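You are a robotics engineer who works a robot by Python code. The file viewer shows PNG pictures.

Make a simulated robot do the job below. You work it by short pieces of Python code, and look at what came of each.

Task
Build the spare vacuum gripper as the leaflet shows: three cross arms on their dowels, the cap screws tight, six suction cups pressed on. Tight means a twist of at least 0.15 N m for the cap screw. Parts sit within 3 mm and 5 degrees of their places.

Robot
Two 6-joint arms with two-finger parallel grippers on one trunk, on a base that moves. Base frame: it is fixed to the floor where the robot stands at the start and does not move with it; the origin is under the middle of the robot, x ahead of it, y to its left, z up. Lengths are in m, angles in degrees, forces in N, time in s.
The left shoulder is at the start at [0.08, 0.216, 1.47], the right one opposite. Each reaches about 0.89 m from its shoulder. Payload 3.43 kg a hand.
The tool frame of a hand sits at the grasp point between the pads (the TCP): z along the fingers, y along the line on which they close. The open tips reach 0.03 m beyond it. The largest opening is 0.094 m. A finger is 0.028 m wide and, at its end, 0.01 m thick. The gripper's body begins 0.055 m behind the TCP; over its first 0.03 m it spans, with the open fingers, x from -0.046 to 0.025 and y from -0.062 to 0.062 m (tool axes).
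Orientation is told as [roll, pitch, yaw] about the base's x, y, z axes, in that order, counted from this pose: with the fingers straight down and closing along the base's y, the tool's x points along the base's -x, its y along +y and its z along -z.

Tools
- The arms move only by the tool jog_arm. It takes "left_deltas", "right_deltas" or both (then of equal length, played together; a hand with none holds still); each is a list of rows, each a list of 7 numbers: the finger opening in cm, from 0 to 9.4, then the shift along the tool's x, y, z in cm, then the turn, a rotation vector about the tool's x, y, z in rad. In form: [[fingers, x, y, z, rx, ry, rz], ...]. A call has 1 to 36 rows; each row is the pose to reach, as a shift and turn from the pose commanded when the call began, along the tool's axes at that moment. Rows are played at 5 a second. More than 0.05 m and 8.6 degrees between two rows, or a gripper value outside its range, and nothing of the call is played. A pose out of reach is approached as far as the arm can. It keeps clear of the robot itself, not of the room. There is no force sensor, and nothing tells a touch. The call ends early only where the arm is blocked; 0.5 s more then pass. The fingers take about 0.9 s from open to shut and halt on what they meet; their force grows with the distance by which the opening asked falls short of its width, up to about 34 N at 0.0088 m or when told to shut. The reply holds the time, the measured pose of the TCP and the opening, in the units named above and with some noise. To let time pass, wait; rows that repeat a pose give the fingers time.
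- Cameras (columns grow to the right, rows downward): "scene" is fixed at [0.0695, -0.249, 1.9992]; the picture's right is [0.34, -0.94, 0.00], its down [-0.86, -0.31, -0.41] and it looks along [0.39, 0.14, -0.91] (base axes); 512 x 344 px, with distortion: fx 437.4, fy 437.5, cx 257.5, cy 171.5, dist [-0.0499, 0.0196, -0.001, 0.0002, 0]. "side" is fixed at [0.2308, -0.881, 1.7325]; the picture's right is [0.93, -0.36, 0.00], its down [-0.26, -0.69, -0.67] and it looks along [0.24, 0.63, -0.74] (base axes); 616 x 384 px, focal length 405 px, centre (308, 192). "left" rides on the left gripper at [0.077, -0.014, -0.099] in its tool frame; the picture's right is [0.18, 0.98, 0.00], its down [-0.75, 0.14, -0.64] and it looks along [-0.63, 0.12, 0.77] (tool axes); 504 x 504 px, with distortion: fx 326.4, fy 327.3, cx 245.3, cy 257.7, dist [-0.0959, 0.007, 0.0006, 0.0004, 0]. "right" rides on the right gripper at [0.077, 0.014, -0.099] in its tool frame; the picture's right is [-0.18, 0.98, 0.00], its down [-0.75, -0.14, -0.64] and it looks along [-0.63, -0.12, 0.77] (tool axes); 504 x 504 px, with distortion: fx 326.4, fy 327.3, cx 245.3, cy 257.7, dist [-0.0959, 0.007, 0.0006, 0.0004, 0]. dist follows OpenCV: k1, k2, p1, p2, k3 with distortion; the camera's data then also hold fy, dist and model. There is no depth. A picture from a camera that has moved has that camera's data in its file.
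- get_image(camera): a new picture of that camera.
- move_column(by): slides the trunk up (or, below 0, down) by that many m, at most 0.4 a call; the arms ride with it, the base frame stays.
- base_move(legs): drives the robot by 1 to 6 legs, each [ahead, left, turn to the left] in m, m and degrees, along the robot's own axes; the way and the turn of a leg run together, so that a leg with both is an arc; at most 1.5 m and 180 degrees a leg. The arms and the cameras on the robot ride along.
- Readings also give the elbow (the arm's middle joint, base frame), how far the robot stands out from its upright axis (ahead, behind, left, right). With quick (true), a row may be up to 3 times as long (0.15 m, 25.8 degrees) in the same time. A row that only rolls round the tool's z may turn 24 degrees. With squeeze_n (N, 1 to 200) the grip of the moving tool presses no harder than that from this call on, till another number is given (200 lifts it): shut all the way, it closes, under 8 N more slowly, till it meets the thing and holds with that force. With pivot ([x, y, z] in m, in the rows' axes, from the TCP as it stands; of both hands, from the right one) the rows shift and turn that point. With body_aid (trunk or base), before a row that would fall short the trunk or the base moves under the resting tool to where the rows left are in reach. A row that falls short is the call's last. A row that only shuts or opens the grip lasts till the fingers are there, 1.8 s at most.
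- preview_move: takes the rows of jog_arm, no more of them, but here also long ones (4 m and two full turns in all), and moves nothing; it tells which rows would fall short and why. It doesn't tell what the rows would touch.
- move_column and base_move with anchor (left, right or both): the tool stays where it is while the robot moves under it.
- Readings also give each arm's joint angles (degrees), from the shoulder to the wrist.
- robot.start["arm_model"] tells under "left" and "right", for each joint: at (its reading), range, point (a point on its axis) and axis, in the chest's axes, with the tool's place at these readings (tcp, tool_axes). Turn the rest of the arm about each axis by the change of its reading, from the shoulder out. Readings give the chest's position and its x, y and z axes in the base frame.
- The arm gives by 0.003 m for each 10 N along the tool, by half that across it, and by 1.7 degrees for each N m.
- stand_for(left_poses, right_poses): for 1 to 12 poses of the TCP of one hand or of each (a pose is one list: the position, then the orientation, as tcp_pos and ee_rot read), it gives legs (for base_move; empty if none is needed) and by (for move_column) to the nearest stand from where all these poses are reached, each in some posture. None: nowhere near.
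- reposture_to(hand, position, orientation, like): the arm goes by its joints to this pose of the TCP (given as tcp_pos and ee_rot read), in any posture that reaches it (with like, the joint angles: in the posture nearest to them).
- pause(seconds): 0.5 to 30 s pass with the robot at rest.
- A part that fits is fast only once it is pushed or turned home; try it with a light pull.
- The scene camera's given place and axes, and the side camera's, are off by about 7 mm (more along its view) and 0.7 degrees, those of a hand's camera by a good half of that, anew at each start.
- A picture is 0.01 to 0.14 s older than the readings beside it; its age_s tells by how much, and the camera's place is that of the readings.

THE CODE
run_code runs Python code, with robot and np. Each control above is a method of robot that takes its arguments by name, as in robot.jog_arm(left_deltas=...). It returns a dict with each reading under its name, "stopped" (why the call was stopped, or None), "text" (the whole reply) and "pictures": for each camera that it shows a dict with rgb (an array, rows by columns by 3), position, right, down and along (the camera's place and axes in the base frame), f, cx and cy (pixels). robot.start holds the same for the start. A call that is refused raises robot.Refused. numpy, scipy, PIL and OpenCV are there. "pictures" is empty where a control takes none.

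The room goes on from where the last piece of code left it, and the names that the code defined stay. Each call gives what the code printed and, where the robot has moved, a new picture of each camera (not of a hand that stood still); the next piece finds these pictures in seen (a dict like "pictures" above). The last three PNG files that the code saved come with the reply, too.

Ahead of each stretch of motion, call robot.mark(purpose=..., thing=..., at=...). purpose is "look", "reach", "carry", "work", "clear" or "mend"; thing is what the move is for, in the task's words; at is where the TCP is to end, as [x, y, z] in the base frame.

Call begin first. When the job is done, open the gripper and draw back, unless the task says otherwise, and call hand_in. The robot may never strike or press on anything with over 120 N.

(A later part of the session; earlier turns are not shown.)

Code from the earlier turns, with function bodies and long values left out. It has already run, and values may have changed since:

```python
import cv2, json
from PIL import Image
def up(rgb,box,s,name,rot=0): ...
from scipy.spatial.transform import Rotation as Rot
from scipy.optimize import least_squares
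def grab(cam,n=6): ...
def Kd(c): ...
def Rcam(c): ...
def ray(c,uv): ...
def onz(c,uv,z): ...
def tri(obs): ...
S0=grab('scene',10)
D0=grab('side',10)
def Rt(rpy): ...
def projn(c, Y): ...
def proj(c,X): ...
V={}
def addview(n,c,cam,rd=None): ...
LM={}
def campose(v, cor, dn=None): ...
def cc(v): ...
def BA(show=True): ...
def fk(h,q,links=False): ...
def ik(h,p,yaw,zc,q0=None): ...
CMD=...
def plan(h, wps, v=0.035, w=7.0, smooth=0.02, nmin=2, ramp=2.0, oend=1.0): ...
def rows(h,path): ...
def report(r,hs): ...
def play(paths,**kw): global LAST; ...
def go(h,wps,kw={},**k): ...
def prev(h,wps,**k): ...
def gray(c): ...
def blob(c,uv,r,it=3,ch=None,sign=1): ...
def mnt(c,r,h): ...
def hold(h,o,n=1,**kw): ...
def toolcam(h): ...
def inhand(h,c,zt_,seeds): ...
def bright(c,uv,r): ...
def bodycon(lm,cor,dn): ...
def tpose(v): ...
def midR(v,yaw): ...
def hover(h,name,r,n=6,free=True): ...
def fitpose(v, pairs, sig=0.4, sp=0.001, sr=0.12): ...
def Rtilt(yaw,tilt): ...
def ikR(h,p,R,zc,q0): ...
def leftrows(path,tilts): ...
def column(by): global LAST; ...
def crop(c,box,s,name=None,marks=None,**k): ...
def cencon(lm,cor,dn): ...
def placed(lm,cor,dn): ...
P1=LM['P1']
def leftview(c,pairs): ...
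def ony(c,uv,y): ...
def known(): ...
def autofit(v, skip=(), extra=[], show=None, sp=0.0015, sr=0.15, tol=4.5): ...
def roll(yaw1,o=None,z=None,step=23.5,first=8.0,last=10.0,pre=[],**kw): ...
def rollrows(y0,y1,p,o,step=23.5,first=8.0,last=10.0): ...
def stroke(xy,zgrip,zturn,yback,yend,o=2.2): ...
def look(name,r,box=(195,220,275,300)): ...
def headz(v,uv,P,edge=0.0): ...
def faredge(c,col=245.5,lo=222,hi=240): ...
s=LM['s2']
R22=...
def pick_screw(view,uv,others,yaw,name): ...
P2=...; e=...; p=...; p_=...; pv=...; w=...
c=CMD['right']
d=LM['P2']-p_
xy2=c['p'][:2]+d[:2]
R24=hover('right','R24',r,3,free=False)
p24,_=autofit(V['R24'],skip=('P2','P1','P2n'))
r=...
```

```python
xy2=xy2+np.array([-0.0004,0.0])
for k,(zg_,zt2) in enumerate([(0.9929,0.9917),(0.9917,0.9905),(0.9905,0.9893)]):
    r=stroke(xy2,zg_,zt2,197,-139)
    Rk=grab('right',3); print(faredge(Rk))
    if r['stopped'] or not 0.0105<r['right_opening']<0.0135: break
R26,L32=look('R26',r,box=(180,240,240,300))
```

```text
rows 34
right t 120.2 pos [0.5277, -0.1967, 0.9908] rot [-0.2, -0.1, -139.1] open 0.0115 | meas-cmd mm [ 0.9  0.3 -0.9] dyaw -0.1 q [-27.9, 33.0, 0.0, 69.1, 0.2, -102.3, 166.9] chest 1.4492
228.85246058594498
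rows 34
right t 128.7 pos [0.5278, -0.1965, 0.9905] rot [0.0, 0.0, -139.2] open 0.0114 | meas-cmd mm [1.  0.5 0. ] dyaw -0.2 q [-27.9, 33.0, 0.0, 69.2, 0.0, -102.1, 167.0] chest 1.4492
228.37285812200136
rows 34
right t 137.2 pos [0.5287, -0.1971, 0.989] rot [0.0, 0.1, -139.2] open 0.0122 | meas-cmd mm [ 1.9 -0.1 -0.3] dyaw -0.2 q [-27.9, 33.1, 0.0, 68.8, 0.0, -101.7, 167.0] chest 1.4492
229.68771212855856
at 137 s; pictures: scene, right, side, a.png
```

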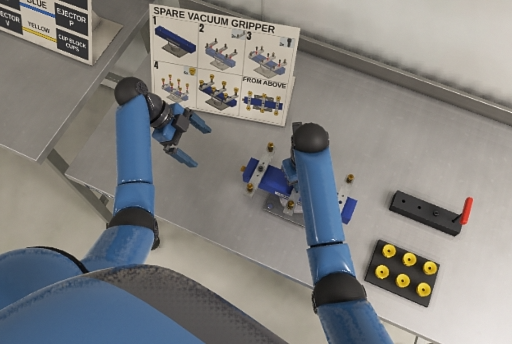

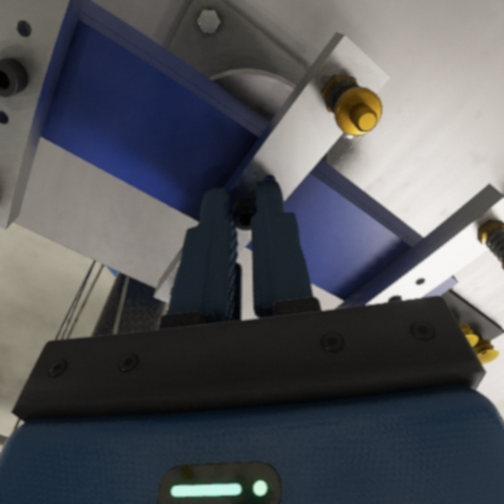

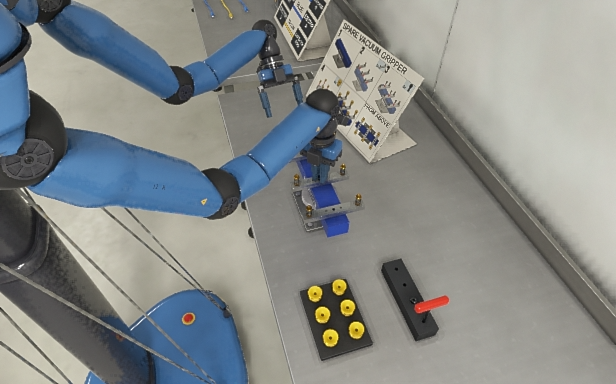

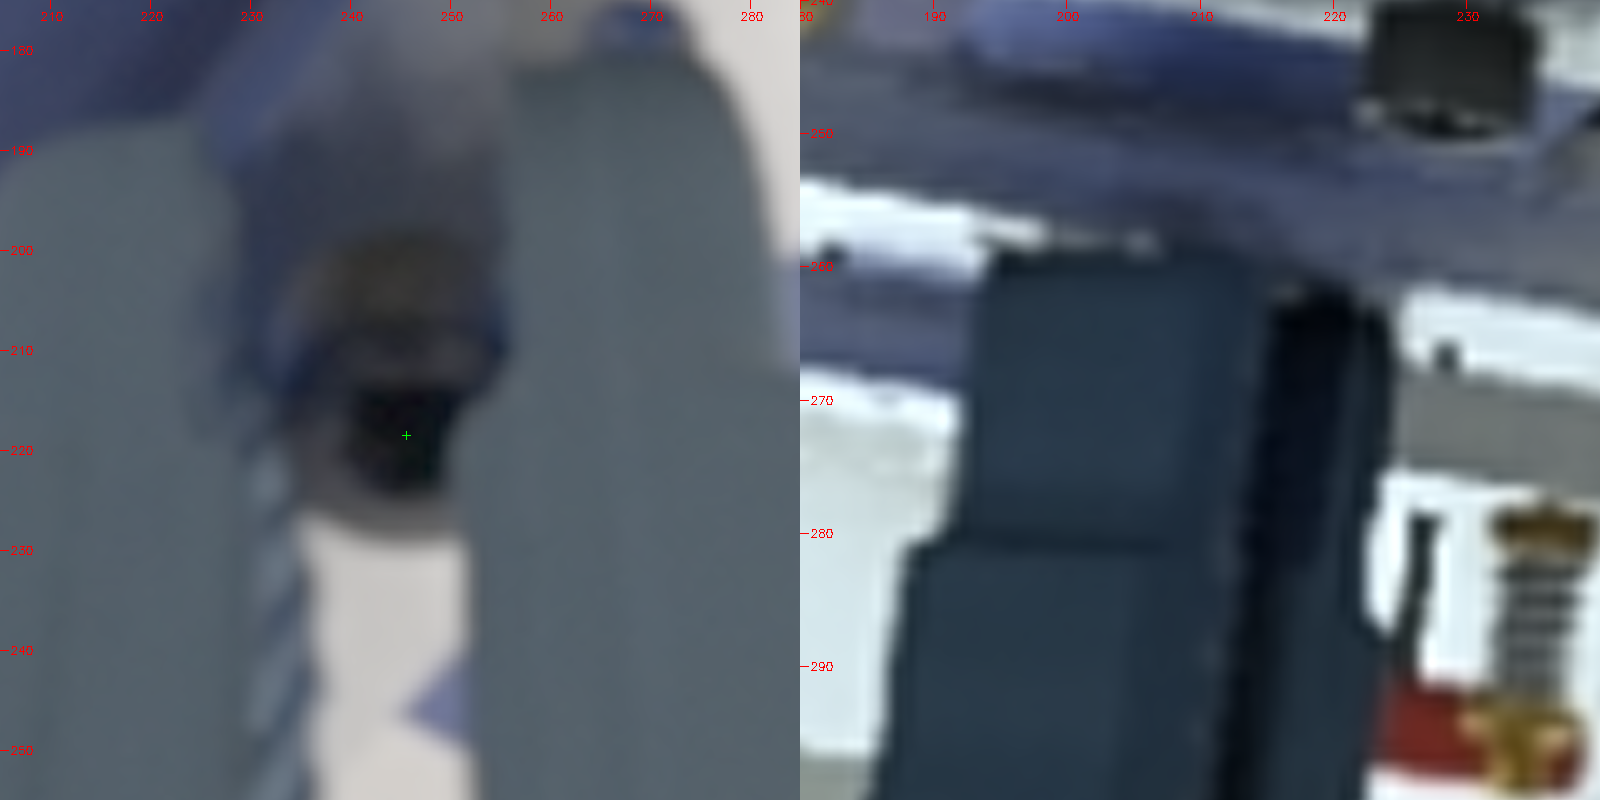

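```python
c=CMD['right']; s=LM['s3']; e=np.array([0.0,0.0008,0])
robot.mark(purpose='clear',thing='cap screw',at=[P2[0],P2[1],1.015])
r=hold('right',2.6)
robot.mark(purpose='reach',thing='cap screw',at=[s[0],s[1],0.906])
w=[(c['p'][0],c['p'][1]-0.002,1.015,-125,2.6),(0.535,-0.36,1.018,-40,2.6),(0.595,-0.51,0.99,60,2.6),(s[0]-e[0],s[1]-e[1],0.955,85,2.6),(s[0]-e[0],s[1]-e[1],0.93,86,2.6)]
p=plan('right',w,v=0.04,w=8.3,smooth=0.01); pv=robot.preview_move(right_deltas=rows('right',p)); print(len(p),pv['text'])
if 'short' not in pv['text']:
    r=play({'right':p}); R27=hover('right','R27',r); L33=grab('left',8); D4=grab('side',6)
    pr=proj(cc(V['R27']),[LM[k] for k in ['s3','kh']]);print(pr)
    a=crop(R27,(190,140,310,240),8,grid=10,marks=pr,gamma=0.6);b=crop(L33,(195,235,245,285),16,grid=10)
    Image.fromarray(np.hstack([a,b])).save('a.png'); crop(D4,(370,220,470,340),8,'b.png')
```

```text
right t 138.0 pos [0.529, -0.1969, 0.9886] rot [0.0, 0.2, -139.2] open 0.0263 | meas-cmd mm [ 2.2  0.1 -0.7] dyaw -0.2 q [-27.9, 33.1, 0.0, 68.7, 0.0, -101.7, 167.1] chest 1.4492
30 every row is in reach
right t 144.5 pos [0.6136, -0.5631, 0.93] rot [0.1, 0.1, 85.8] open 0.0263 | meas-cmd mm [0.5 1.1 0. ] dyaw -0.2 q [11.0, 41.0, 0.0, 44.0, 0.0, -85.0, -96.9] chest 1.4492
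[[246.2091 193.2727]
 [226.1464  87.1172]]
at 144 s; pictures: scene, right, side, a.png, b.png
```

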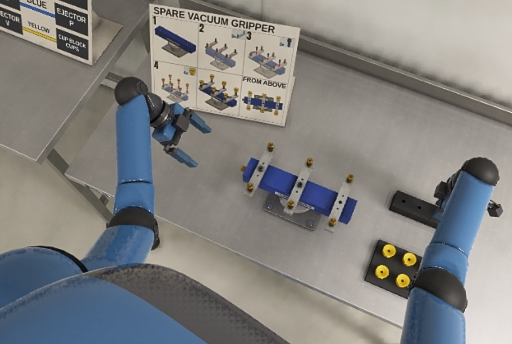

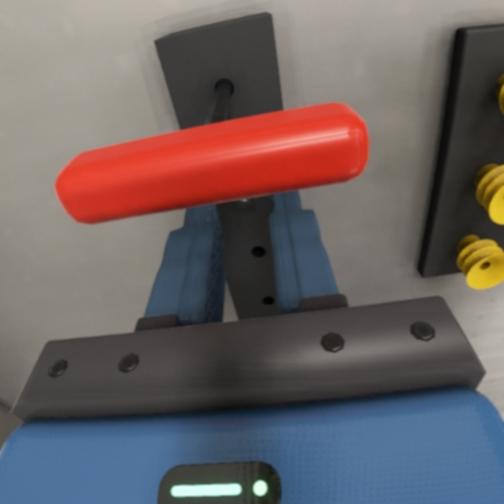

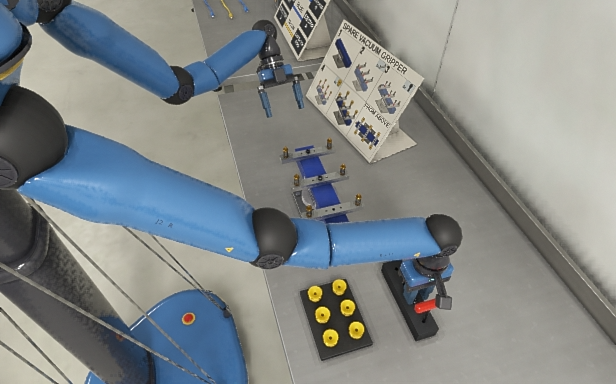

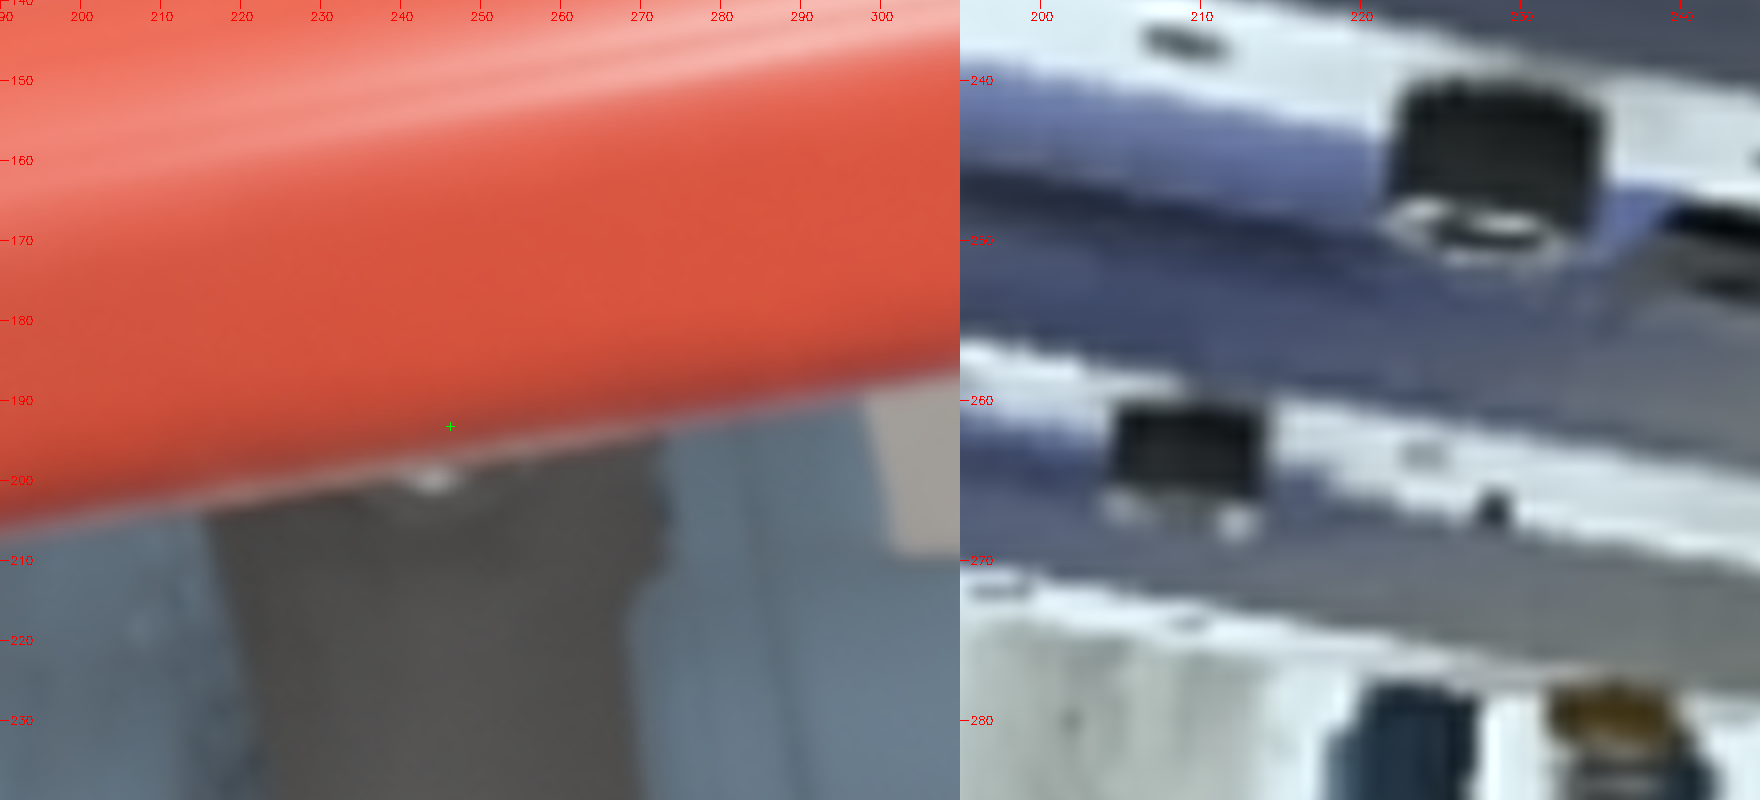

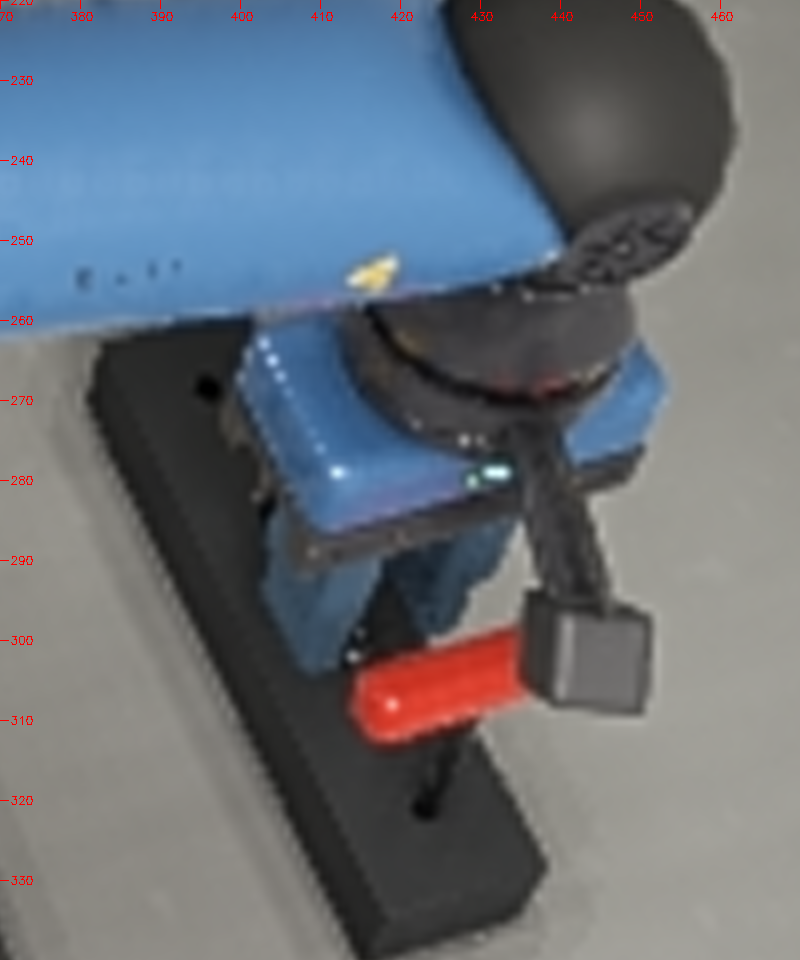

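```python
r=pick_screw('R27',(245,193.4),[],86,'s3')
R28=hover('right','R28',r,4,free=False)
if 0.0105<r['right_opening']<0.0135:
    c=CMD['right'];x0,y0=c['p'][:2]; P3=LM['P3']; e=np.array([0.0010,0.0005,0])
    robot.mark(purpose='carry',thing='cap screw',at=[P3[0],P3[1],0.994])
    w=[(x0,y0,0.96,86,0),(0.595,-0.51,1.0,108,0),(0.54,-0.37,1.024,165,0),(P3[0]-e[0],P3[1]-e[1],1.02,186,0)]
    p=plan('right',w,v=0.035,w=8.2,smooth=0.012); pv=robot.preview_move(right_deltas=rows('right',p)); print(len(p),pv['text'])
    if 'short' not in pv['text']:
        r=play({'right':p}); R29=hover('right','R29',r); L34=grab('left',6)
        p_,R_=autofit(V['R29'],skip=('P2','P1','P3'))
        pr=proj(cc(V['R29']),[LM['P3']]+[p_+R_@[0,0,.052]]);print(pr)
        a=crop(R29,(190,40,320,240),4.5,grid=10,marks=pr,gamma=0.7);b=crop(L34,(170,245,250,320),12,grid=10)
        Image.fromarray(np.hstack([a,b])).save('a.png')
```

```text
fit dn [-0.56  0.09 -0.03] [0.   0.01 0.  ] res px [ 0.1 -0. ]
e [-0.2964  0.6375 -0.0251]
right t 146.2 pos [0.6148, -0.5636, 0.9067] rot [0.1, 0.1, 85.8] open 0.0237 | meas-cmd mm [1.4 0.4 0.8] dyaw -0.2 q [11.0, 43.5, 0.0, 34.8, 0.0, -78.3, -96.9] chest 1.4492
right t 147.0 pos [0.6146, -0.5636, 0.9071] rot [0.1, 0.1, 85.8] open 0.0124 | meas-cmd mm [1.2 0.4 1.2] dyaw -0.2 q [11.0, 43.6, 0.0, 34.7, 0.0, -78.2, -96.9] chest 1.45
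16 every row is in reach
right t 150.6 pos [0.521, -0.3057, 1.0193] rot [-0.2, -0.1, -174.1] open 0.0124 | meas-cmd mm [ 1.3  0.9 -0.7] dyaw -0.1 q [-17.1, 25.6, 0.0, 86.7, 0.2, -112.3, -168.8] chest 1.4499
['P2f', 'P2n', 'P3f']
fit dn [-0.09  0.6  -0.74] [0.01 0.04 0.03] res px [ 0.3 -0.2 -0.2  0.3 -0.1 -0.1]
pose [ 0.5203 -0.3056  1.0189] -cmd [ 0.54  1.05 -1.09] [  -0.12   -0.09 -174.02]
[[246.8191 180.0507]
 [245.6577 189.4475]]
at 151 s; pictures: scene, right, side, b.png, a.png
```

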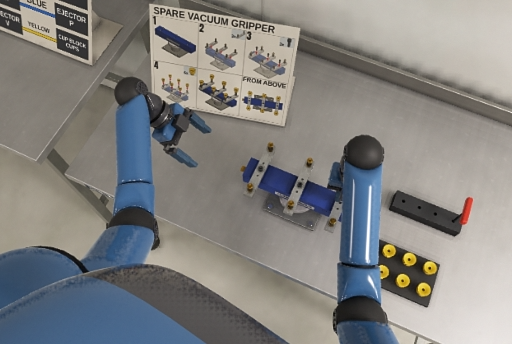

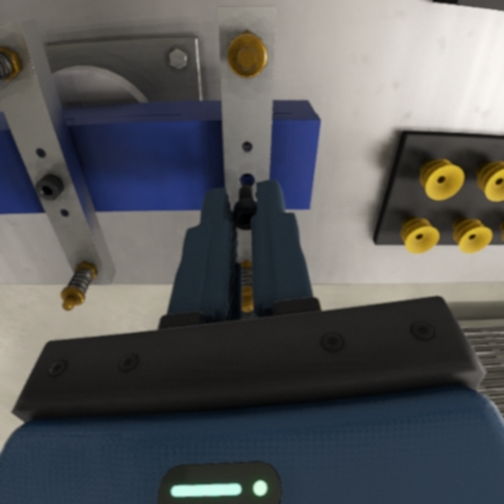

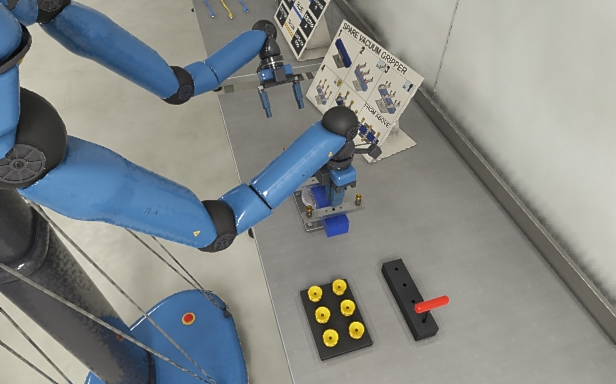

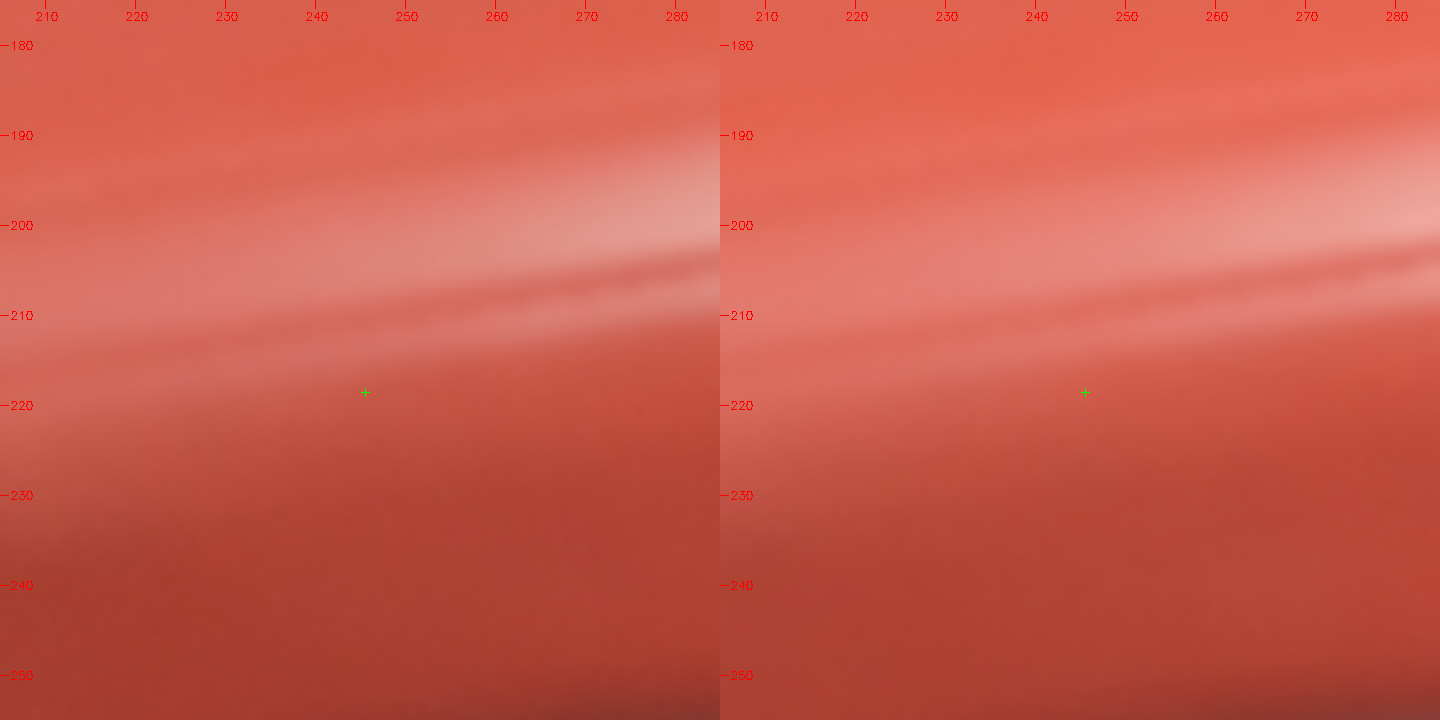

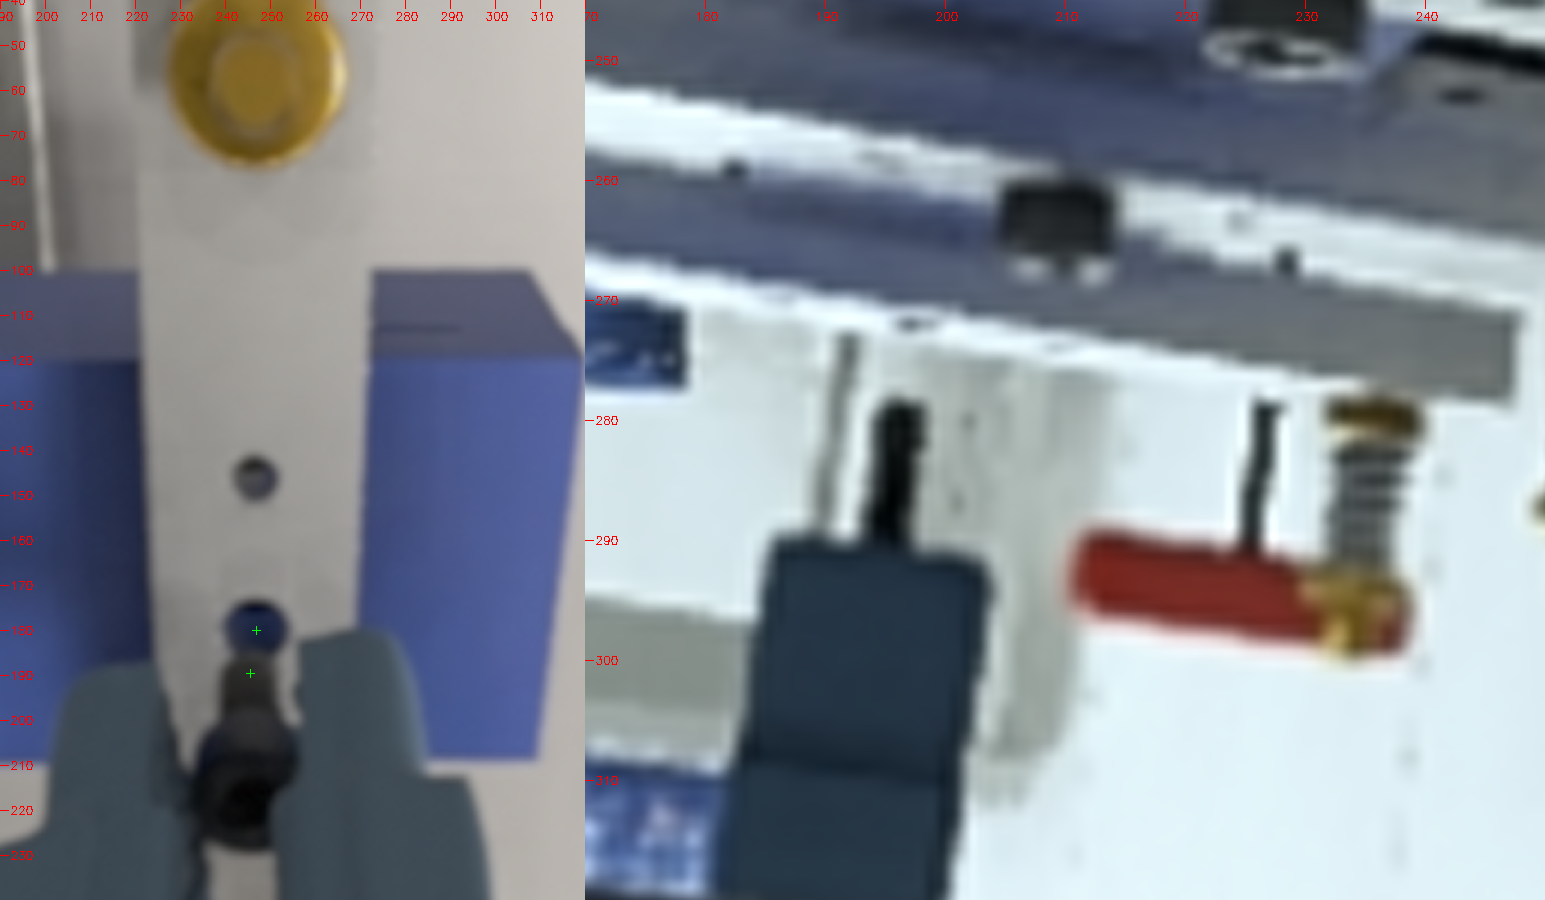

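```python
c=CMD['right'];d=LM['P3']-p_;xy3=c['p'][:2]+d[:2]; print(xy3)
r=play({'right':[np.r_[xy3,z,186,0] for z in (1.017,1.012,1.007,1.002,0.998,0.9945,0.9925)]})
R30=hover('right','R30',r,3,free=False); p30,_=autofit(V['R30'],skip=('P2','P1','P3','P3n'))
if p30[2]<0.9965:
    robot.mark(purpose='work',thing='cap screw',at=[P3[0],P3[1],0.9895])
    r=roll(-150,z=0.9925)
    R31,L35=look('R31',r,box=(170,250,230,310)); print(faredge(R30),faredge(R31))
```

```text
[ 0.5202 -0.3072]
right t 152.2 pos [0.5219, -0.3062, 0.9944] rot [-0.2, 0.0, -174.2] open 0.0124 | meas-cmd mm [1.7 1.  1.9] dyaw -0.2 q [-17.0, 24.8, 0.0, 83.2, 0.2, -108.1, -168.8] chest 1.4509
['P2f', 'P2n']
fit dn [-0.61 -0.02  0.09] [ 0.    0.02 -0.02] res px [ 0.2 -0.  -0.2  0.1]
pose [ 0.5213 -0.3062  0.9945] -cmd [1.1  0.94 1.99] [  -0.21   -0.02 -174.22]
right t 155.8 pos [0.5207, -0.3066, 0.9934] rot [0.1, 0.3, -150.0] open 0.0124 | meas-cmd mm [0.5 0.6 0.9] dyaw 0.0 q [-17.1, 24.5, 0.0, 83.7, 0.0, -107.8, 167.1] chest 1.4495
229.34673178061607 229.581245254366
at 156 s; pictures: scene, right, side, a.png
```

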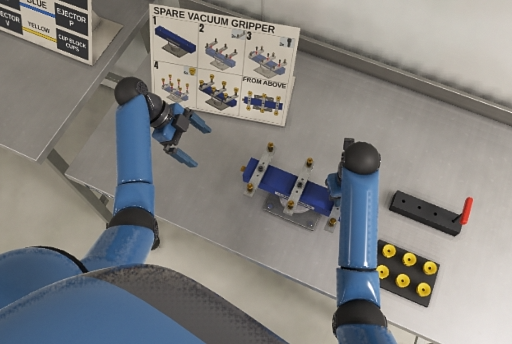

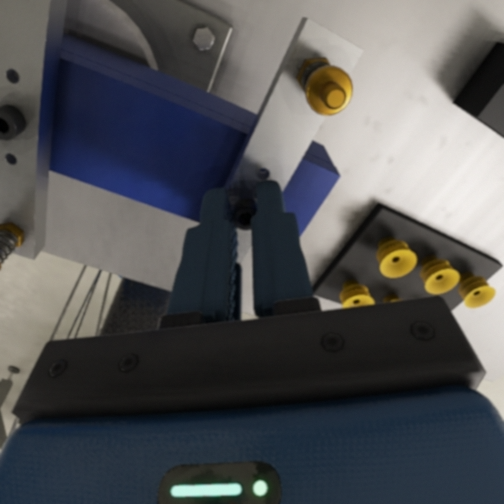

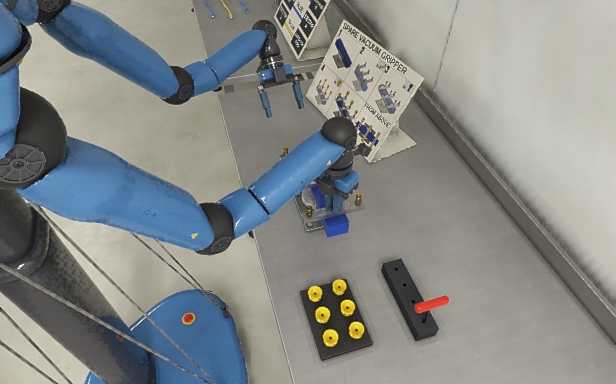

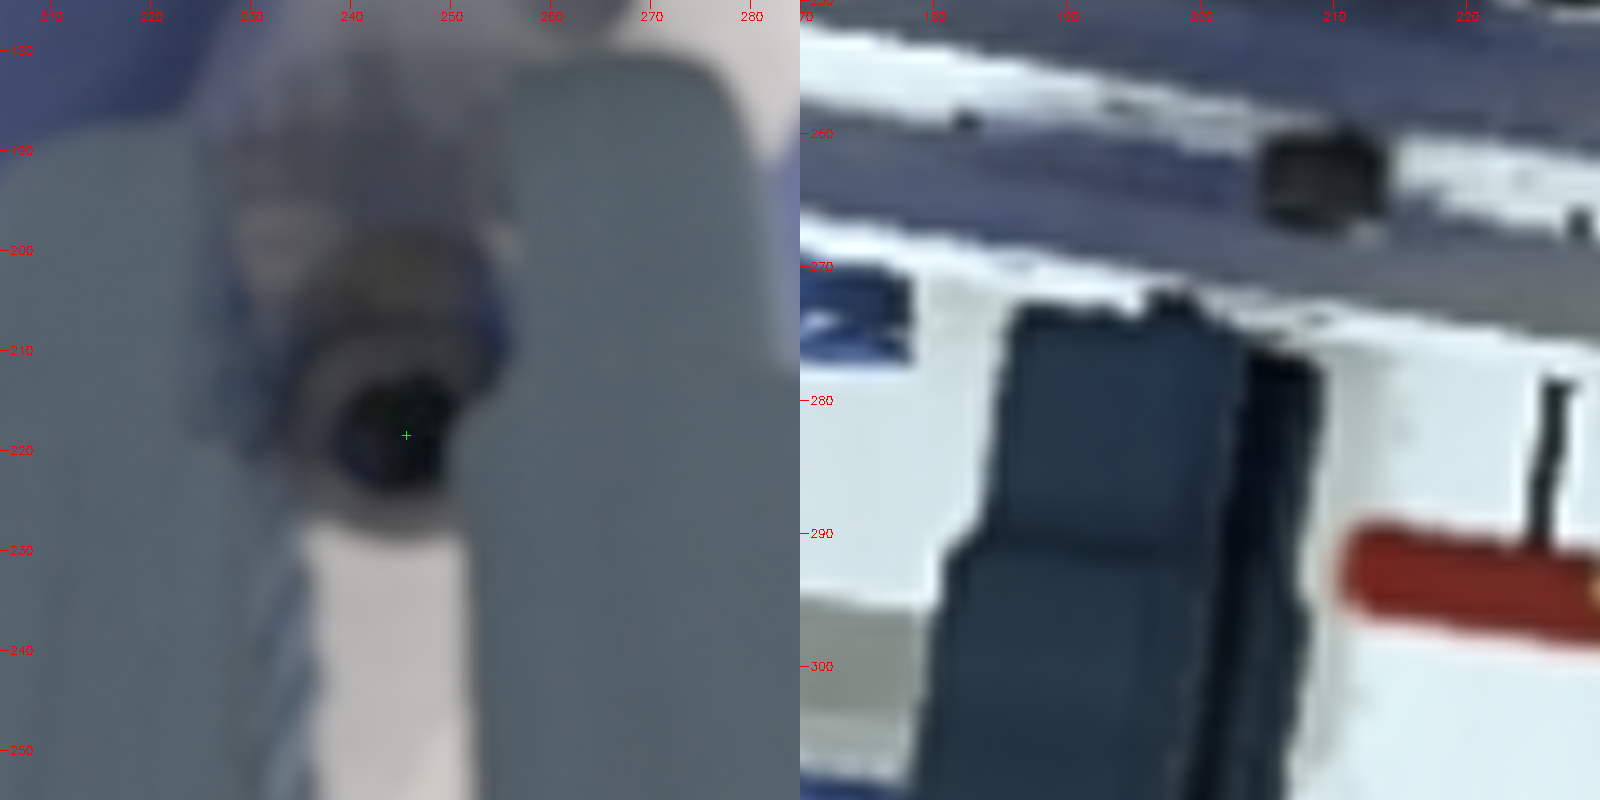

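```python
for k,(zg_,zt2) in enumerate([(0.9928,0.9916),(0.9916,0.9904),(0.9904,0.9892)]):
    r=stroke(xy3,zg_,zt2,186,-150)
    Rk=grab('right',3); print(faredge(Rk))
    if r['stopped'] or not 0.0105<r['right_opening']<0.0135: break
R32,L36=look('R32',r,box=(170,250,230,310))
crop(R27,(40,40,400,260),4,'b.png',grid=10,gamma=.7)
crop(R28,(0,20,460,320),3.3,'c.png',grid=20,gamma=.7)
```

```text
rows 34
right t 164.4 pos [0.5211, -0.3066, 0.9911] rot [-0.2, 0.2, -150.3] open 0.0116 | meas-cmd mm [ 0.9  0.6 -0.5] dyaw -0.3 q [-17.0, 24.5, 0.0, 83.3, 0.2, -107.6, 167.5] chest 1.4495
229.8132363695458
rows 34
right t 172.9 pos [0.5207, -0.3059, 0.9895] rot [-0.2, -0.1, -150.5] open 0.012 | meas-cmd mm [ 0.5  1.3 -0.9] dyaw -0.5 q [-17.0, 24.6, 0.0, 82.9, 0.1, -107.6, 167.4] chest 1.4495
229.56132299414463
rows 34
right t 181.3 pos [0.5206, -0.3073, 0.9901] rot [0.0, -0.1, -150.2] open 0.0119 | meas-cmd mm [ 0.4 -0.1  0.9] dyaw -0.2 q [-17.1, 24.5, 0.0, 82.9, 0.1, -107.4, 167.2] chest 1.4495
229.57967076873902
at 181 s; pictures: scene, right, side, a.png, b.png, c.png
```

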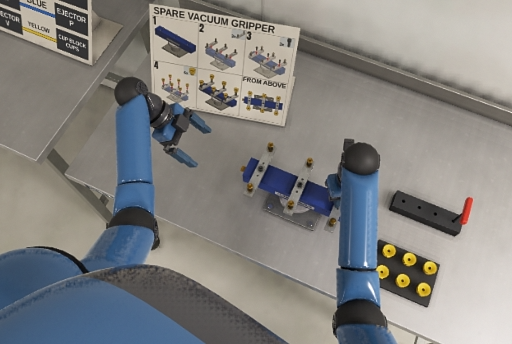

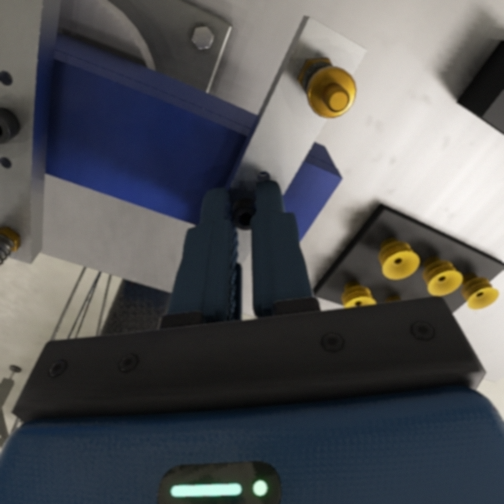

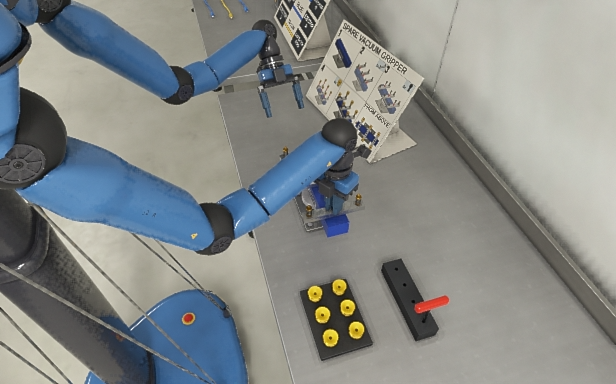

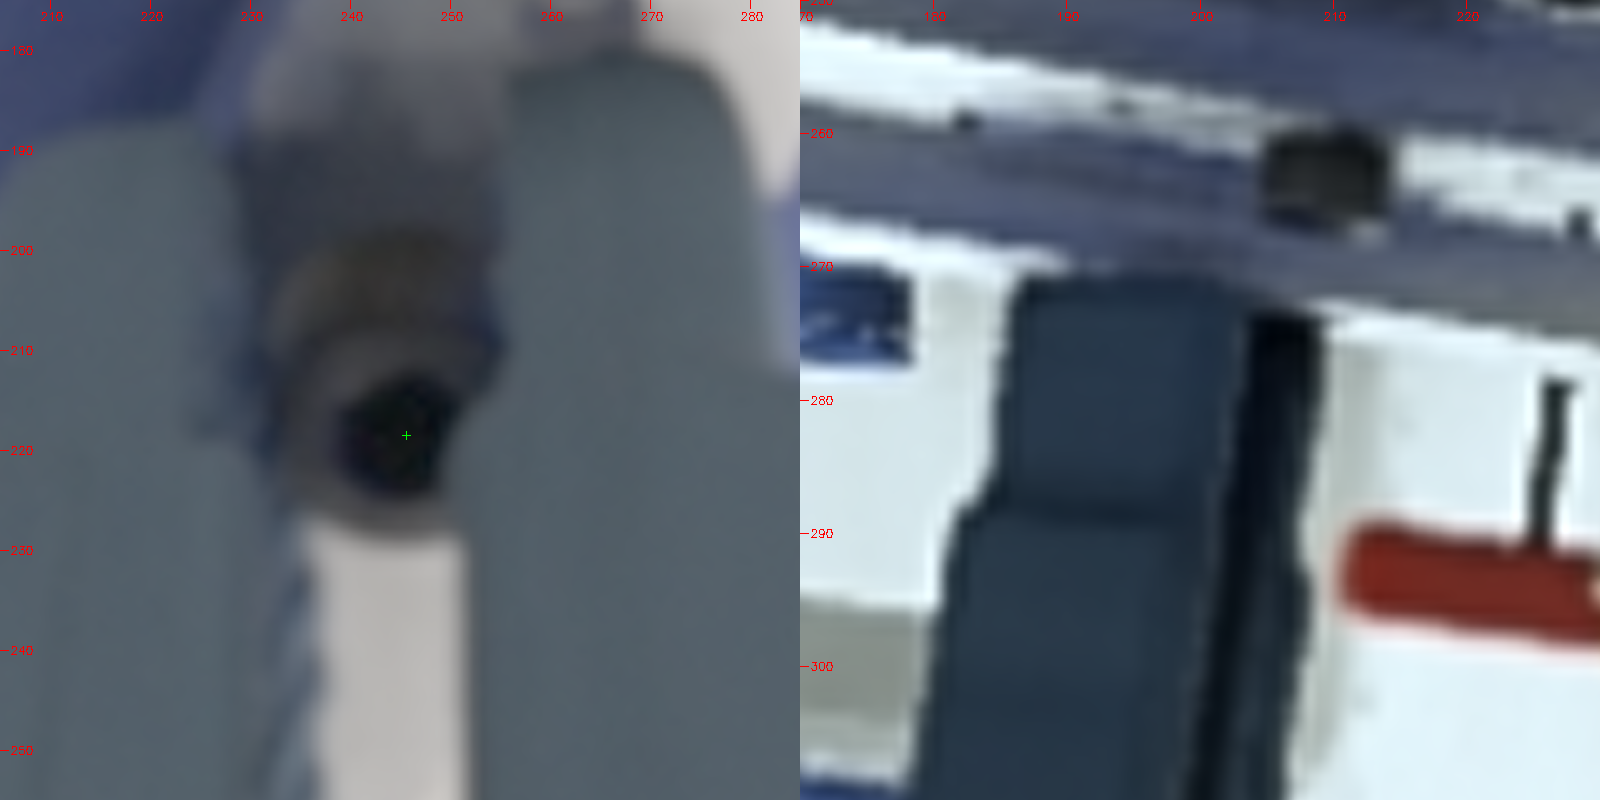

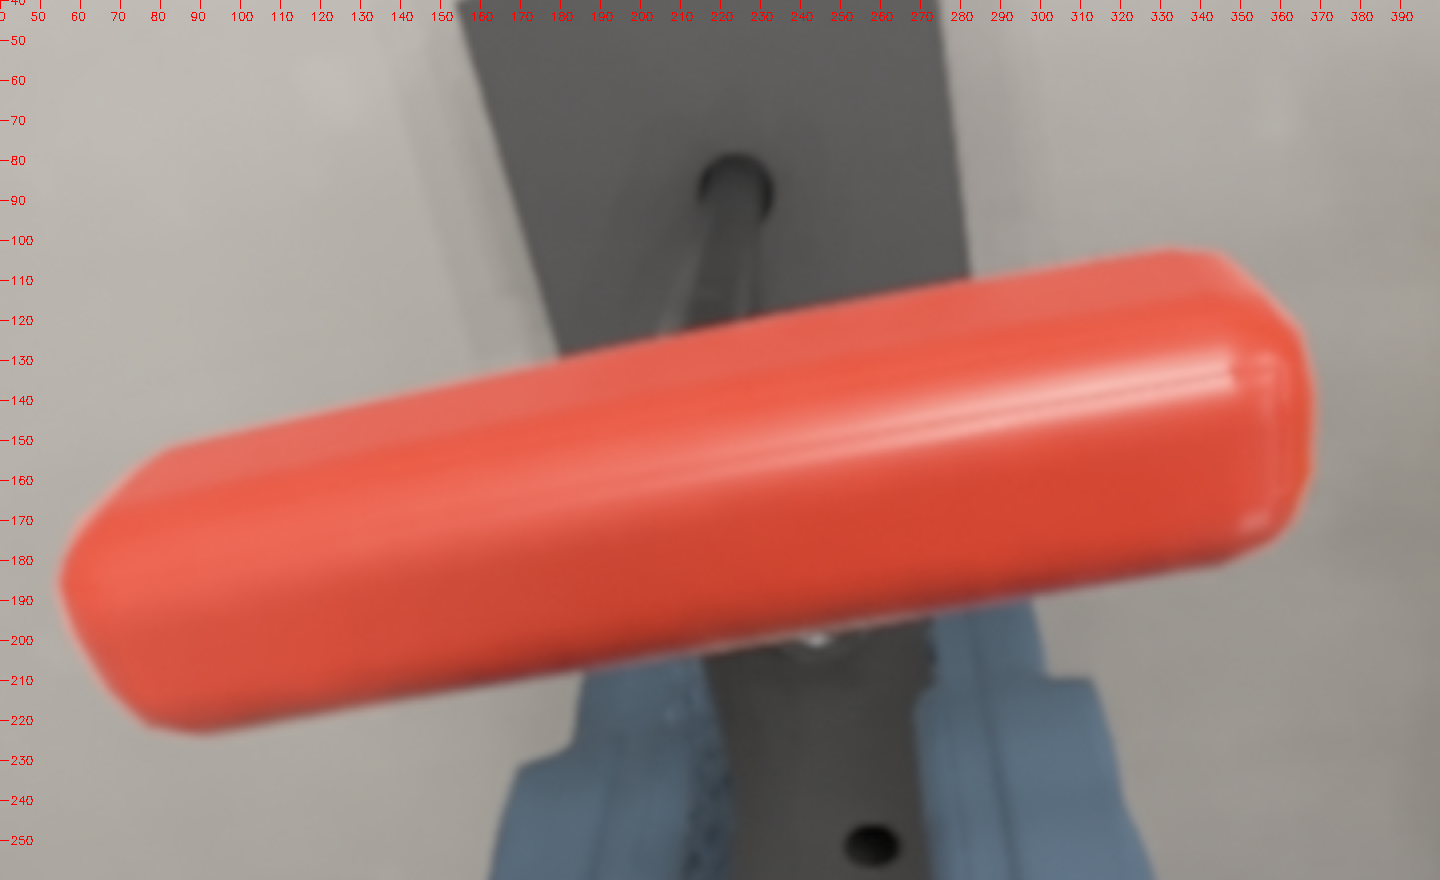

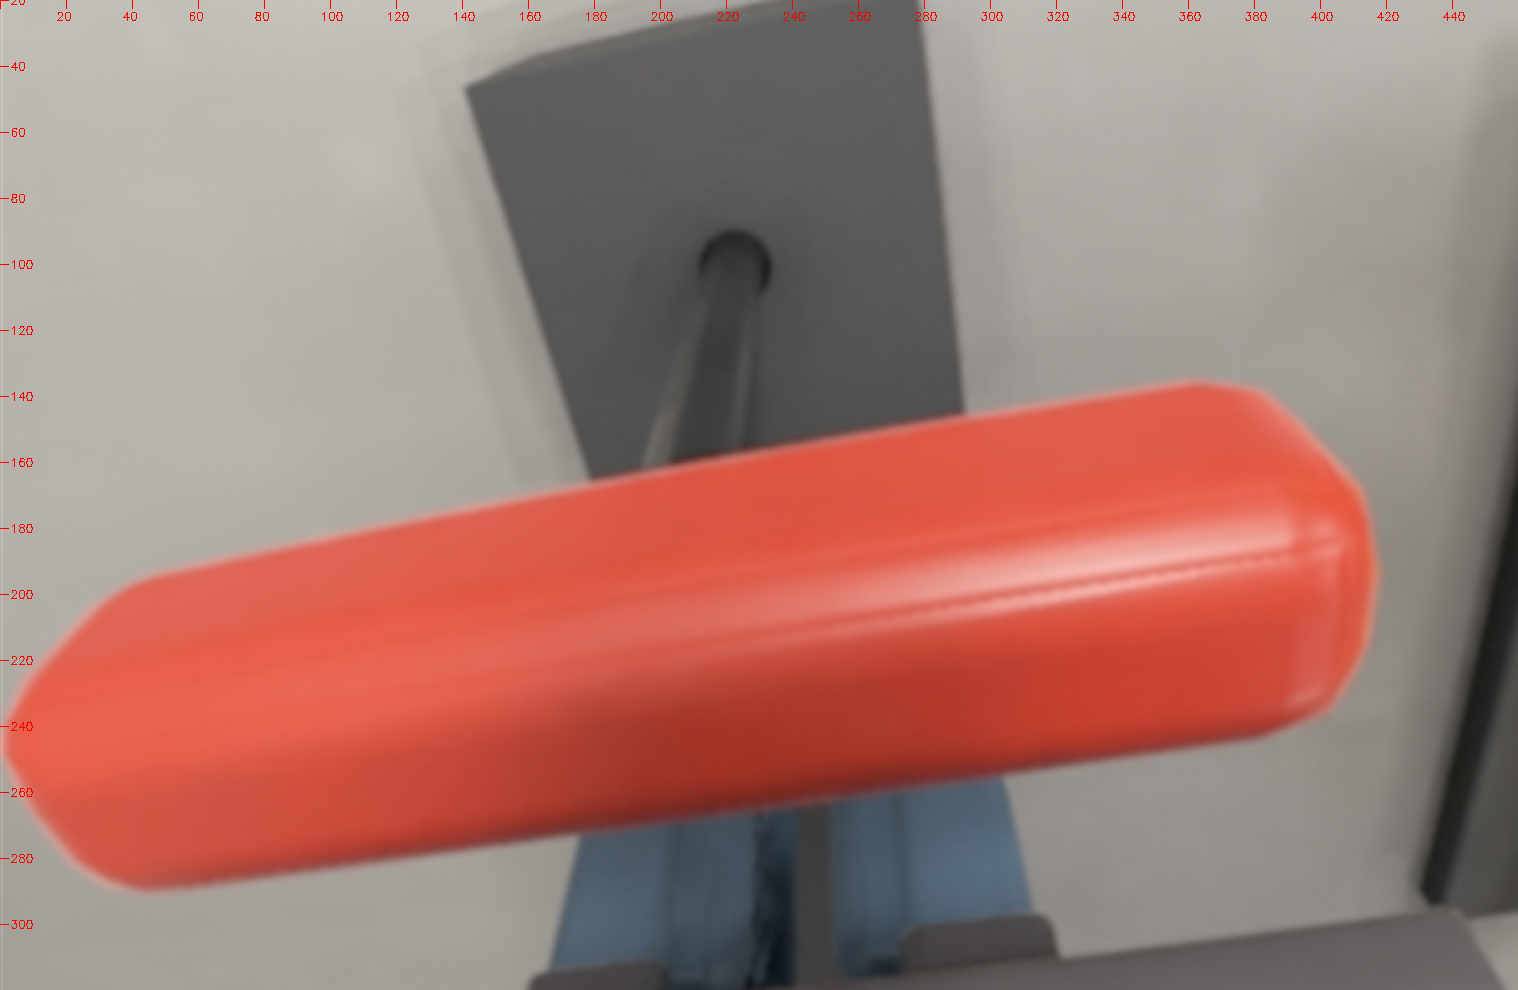

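```python
def redcontour(c,n=60,box=None):
    a=c['f64']; m=(a[...,0]-0.5*(a[...,1]+a[...,2]))/(a.sum(2)/3+20)
    S=4; M=cv2.resize(m.astype(np.float32),None,fx=S,fy=S,interpolation=cv2.INTER_CUBIC)
    red=(M>0.42)&(cv2.resize((a[...,1]/(a[...,0]+1)).astype(np.float32),None,fx=S,fy=S)<0.68)
    red=cv2.morphologyEx(red.astype(np.uint8),cv2.MORPH_CLOSE,np.ones((9,9),np.uint8))
    if box is not None:
        mk=np.zeros_like(red);mk[box[1]*S:box[3]*S,box[0]*S:box[2]*S]=1;red*=mk
    cs,_=cv2.findContours(red,cv2.RETR_EXTERNAL,cv2.CHAIN_APPROX_NONE); k=max(cs,key=cv2.contourArea)[:,0]
    k=k[np.linspace(0,len(k)-1,n).astype(int)]; return (k+.5)/S-.5
fitpose(V['R27'],[(LM['s3'],(245,193.4)),(LM['s2']-[0,0,.008],(258,251.3))],sp=0.0007,sr=.1)
V['R27']['obs']={'kh':(224,87.8),'s3':(245,193.4)}; V['R28']['obs']={'kh':(222.7,100.5)}; V['R22']['obs']['kh']=(64,104)
crop(R22,(0,70,110,170),9,'a.png',gamma=.6,marks=[(64,104)])
V['R22']['obs'].pop('kh')
V['R28']['p']=V['R27']['p']+V['R27']['dn'][:3]+(V['R28']['cmd']-V['R27']['cmd'])+[0.0004,0,0.0003]; V['R28']['R']=V['R27']['R'].copy(); V['R28']['sp']=0.0005;V['R28']['dn']=np.zeros(6)
for n in ('R27','R28'): print(n,onz(cc(V[n]),V[n]['obs']['kh'],0.8737))
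views=[(cc(V['R27']),redcontour(R27),1.),(cc(V['R28']),redcontour(R28),.7),(cc(V['S']),redcontour(S0,30,(440,180,490,240)),1.5),(cc(V['D']),redcontour(D0,30,(400,280,460,330)),1.5)]
rays=[(c['position'],np.array([ray(c,u) for u in U]),w_) for c,U,w_ in views]
def sdf_res(x):
    C=x[:3];Rk=Rot.from_euler('xyz',x[3:6]).as_matrix();hb=x[6:9]-x[9];out=[]
    for o_,D_,w_ in rays:
        t0=D_@(C-o_);T=t0[:,None]+np.linspace(-.05,.05,401)[None]
        Pq=((o_+D_[:,None]*T[...,None])-C)@Rk; q=np.abs(Pq)-hb
        d=np.linalg.norm(np.maximum(q,0),axis=2)+np.minimum(q.max(2),0)-x[9]
        out.append(d.min(1)/t0*326*w_)
    return np.concatenate(out)
s=least_squares(sdf_res,np.r_[0.610,-0.6135,0.955,0,0,np.radians(-4),.038,.008,.009,.005],x_scale=1e-3,loss='soft_l1')
KX=s.x;print(KX[:3],np.degrees(KX[3:6]),KX[6:]*1000,np.std(s.fun),LM['kh'])
```

```text
fit dn [-0.69  0.1  -0.06] [-0.    0.02  0.03] res px [-0.2  0.1  0.4 -0.1]
R27 [ 0.6098 -0.6132  0.8737]
R28 [ 0.6096 -0.6131  0.8737]
[ 0.6096 -0.6129  0.9564] [ 0.2144  0.3093 -3.8768] [37.3533  7.918  10.0236  6.3332] 0.5503571706914769 [ 0.6093 -0.6136  0.875 ]
at 181 s; pictures: a.png
```

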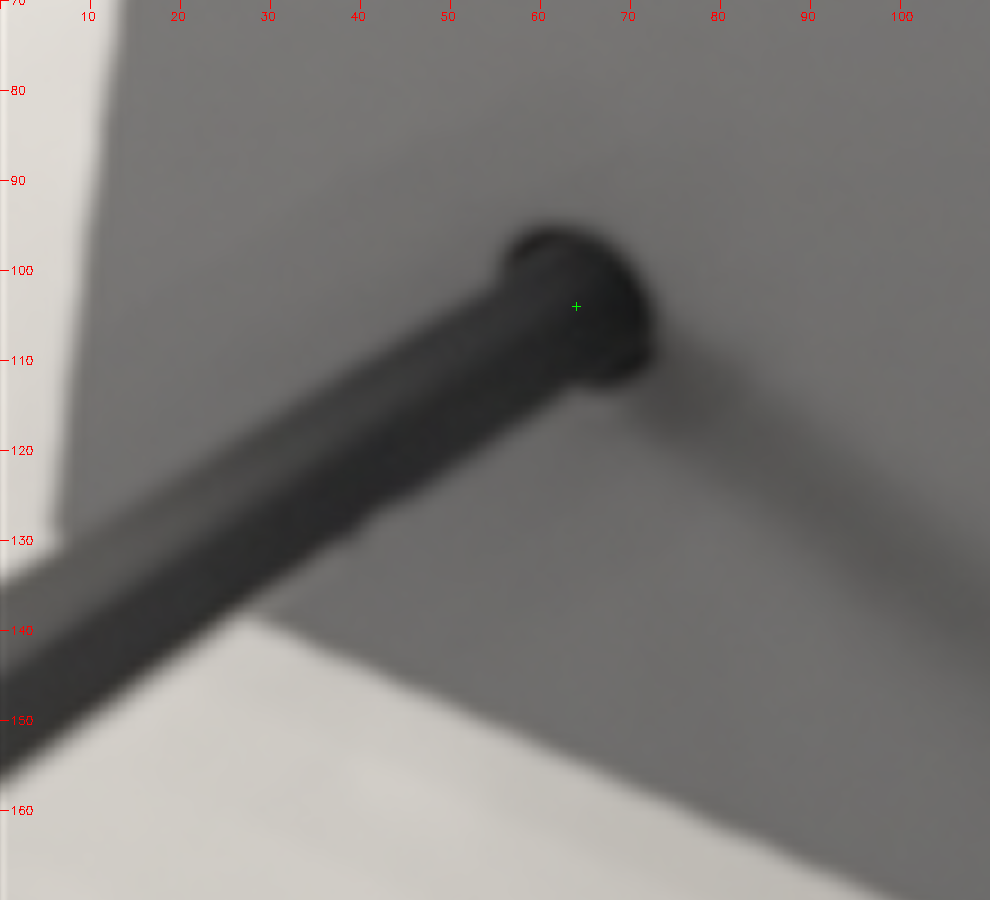

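```python
c=CMD['right']; K0=KX[:3].copy(); e=np.array([0.0003,0.0006,0])
robot.mark(purpose='clear',thing='cap screw',at=[P3[0],P3[1],1.012])
r=hold('right',2.8)
robot.mark(purpose='reach',thing='hex key',at=list(K0))
w=[(c['p'][0],c['p'][1]-0.002,1.012,-138,2.8),(0.525,-0.38,1.02,-100,3.2),(K0[0]-e[0]-.01,K0[1]-e[1]+.02,1.022,-8,3.4),(K0[0]-e[0],K0[1]-e[1],1.005,-3.7,3.4)]
p=plan('right',w,v=0.04,w=8.3,smooth=0.01); pv=robot.preview_move(right_deltas=rows('right',p)); print(len(p),pv['text'])
if 'short' not in pv['text']:
    r=play({'right':p}); R33=hover('right','R33',r); L37=grab('left',8)
    Rk=Rot.from_euler('xyz',KX[3:6]).as_matrix()
    pr=proj(cc(V['R33']),[K0+Rk@[0,0,.01],K0+Rk@[.031,0,.01],K0+Rk@[-.031,0,.01],LM['kh']]);print(pr)
    a=crop(R33,(170,60,330,300),4,grid=10,marks=pr,gamma=0.7);b=crop(L37,(185,232,245,292),16,grid=10)
    Image.fromarray(np.hstack([a,b])).save('a.png')
```

```text
right t 182.1 pos [0.5207, -0.307, 0.9901] rot [0.1, -0.1, -150.2] open 0.0277 | meas-cmd mm [0.5 0.2 0.9] dyaw -0.2 q [-17.1, 24.5, 0.0, 82.8, 0.1, -107.4, 167.3] chest 1.4495
20 every row is in reach
right t 186.7 pos [0.6087, -0.6125, 1.0053] rot [-0.1, 0.3, -4.1] open 0.034 | meas-cmd mm [-0.6  1.   0.3] dyaw -0.4 q [15.8, 41.4, 0.0, 56.6, -0.1, -98.3, -11.9] chest 1.4495
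[[246.1242 203.5697]
 [256.29   251.9598]
 [233.2943 142.8398]
 [245.3853 138.6323]]
at 187 s; pictures: scene, right, side, a.png
```

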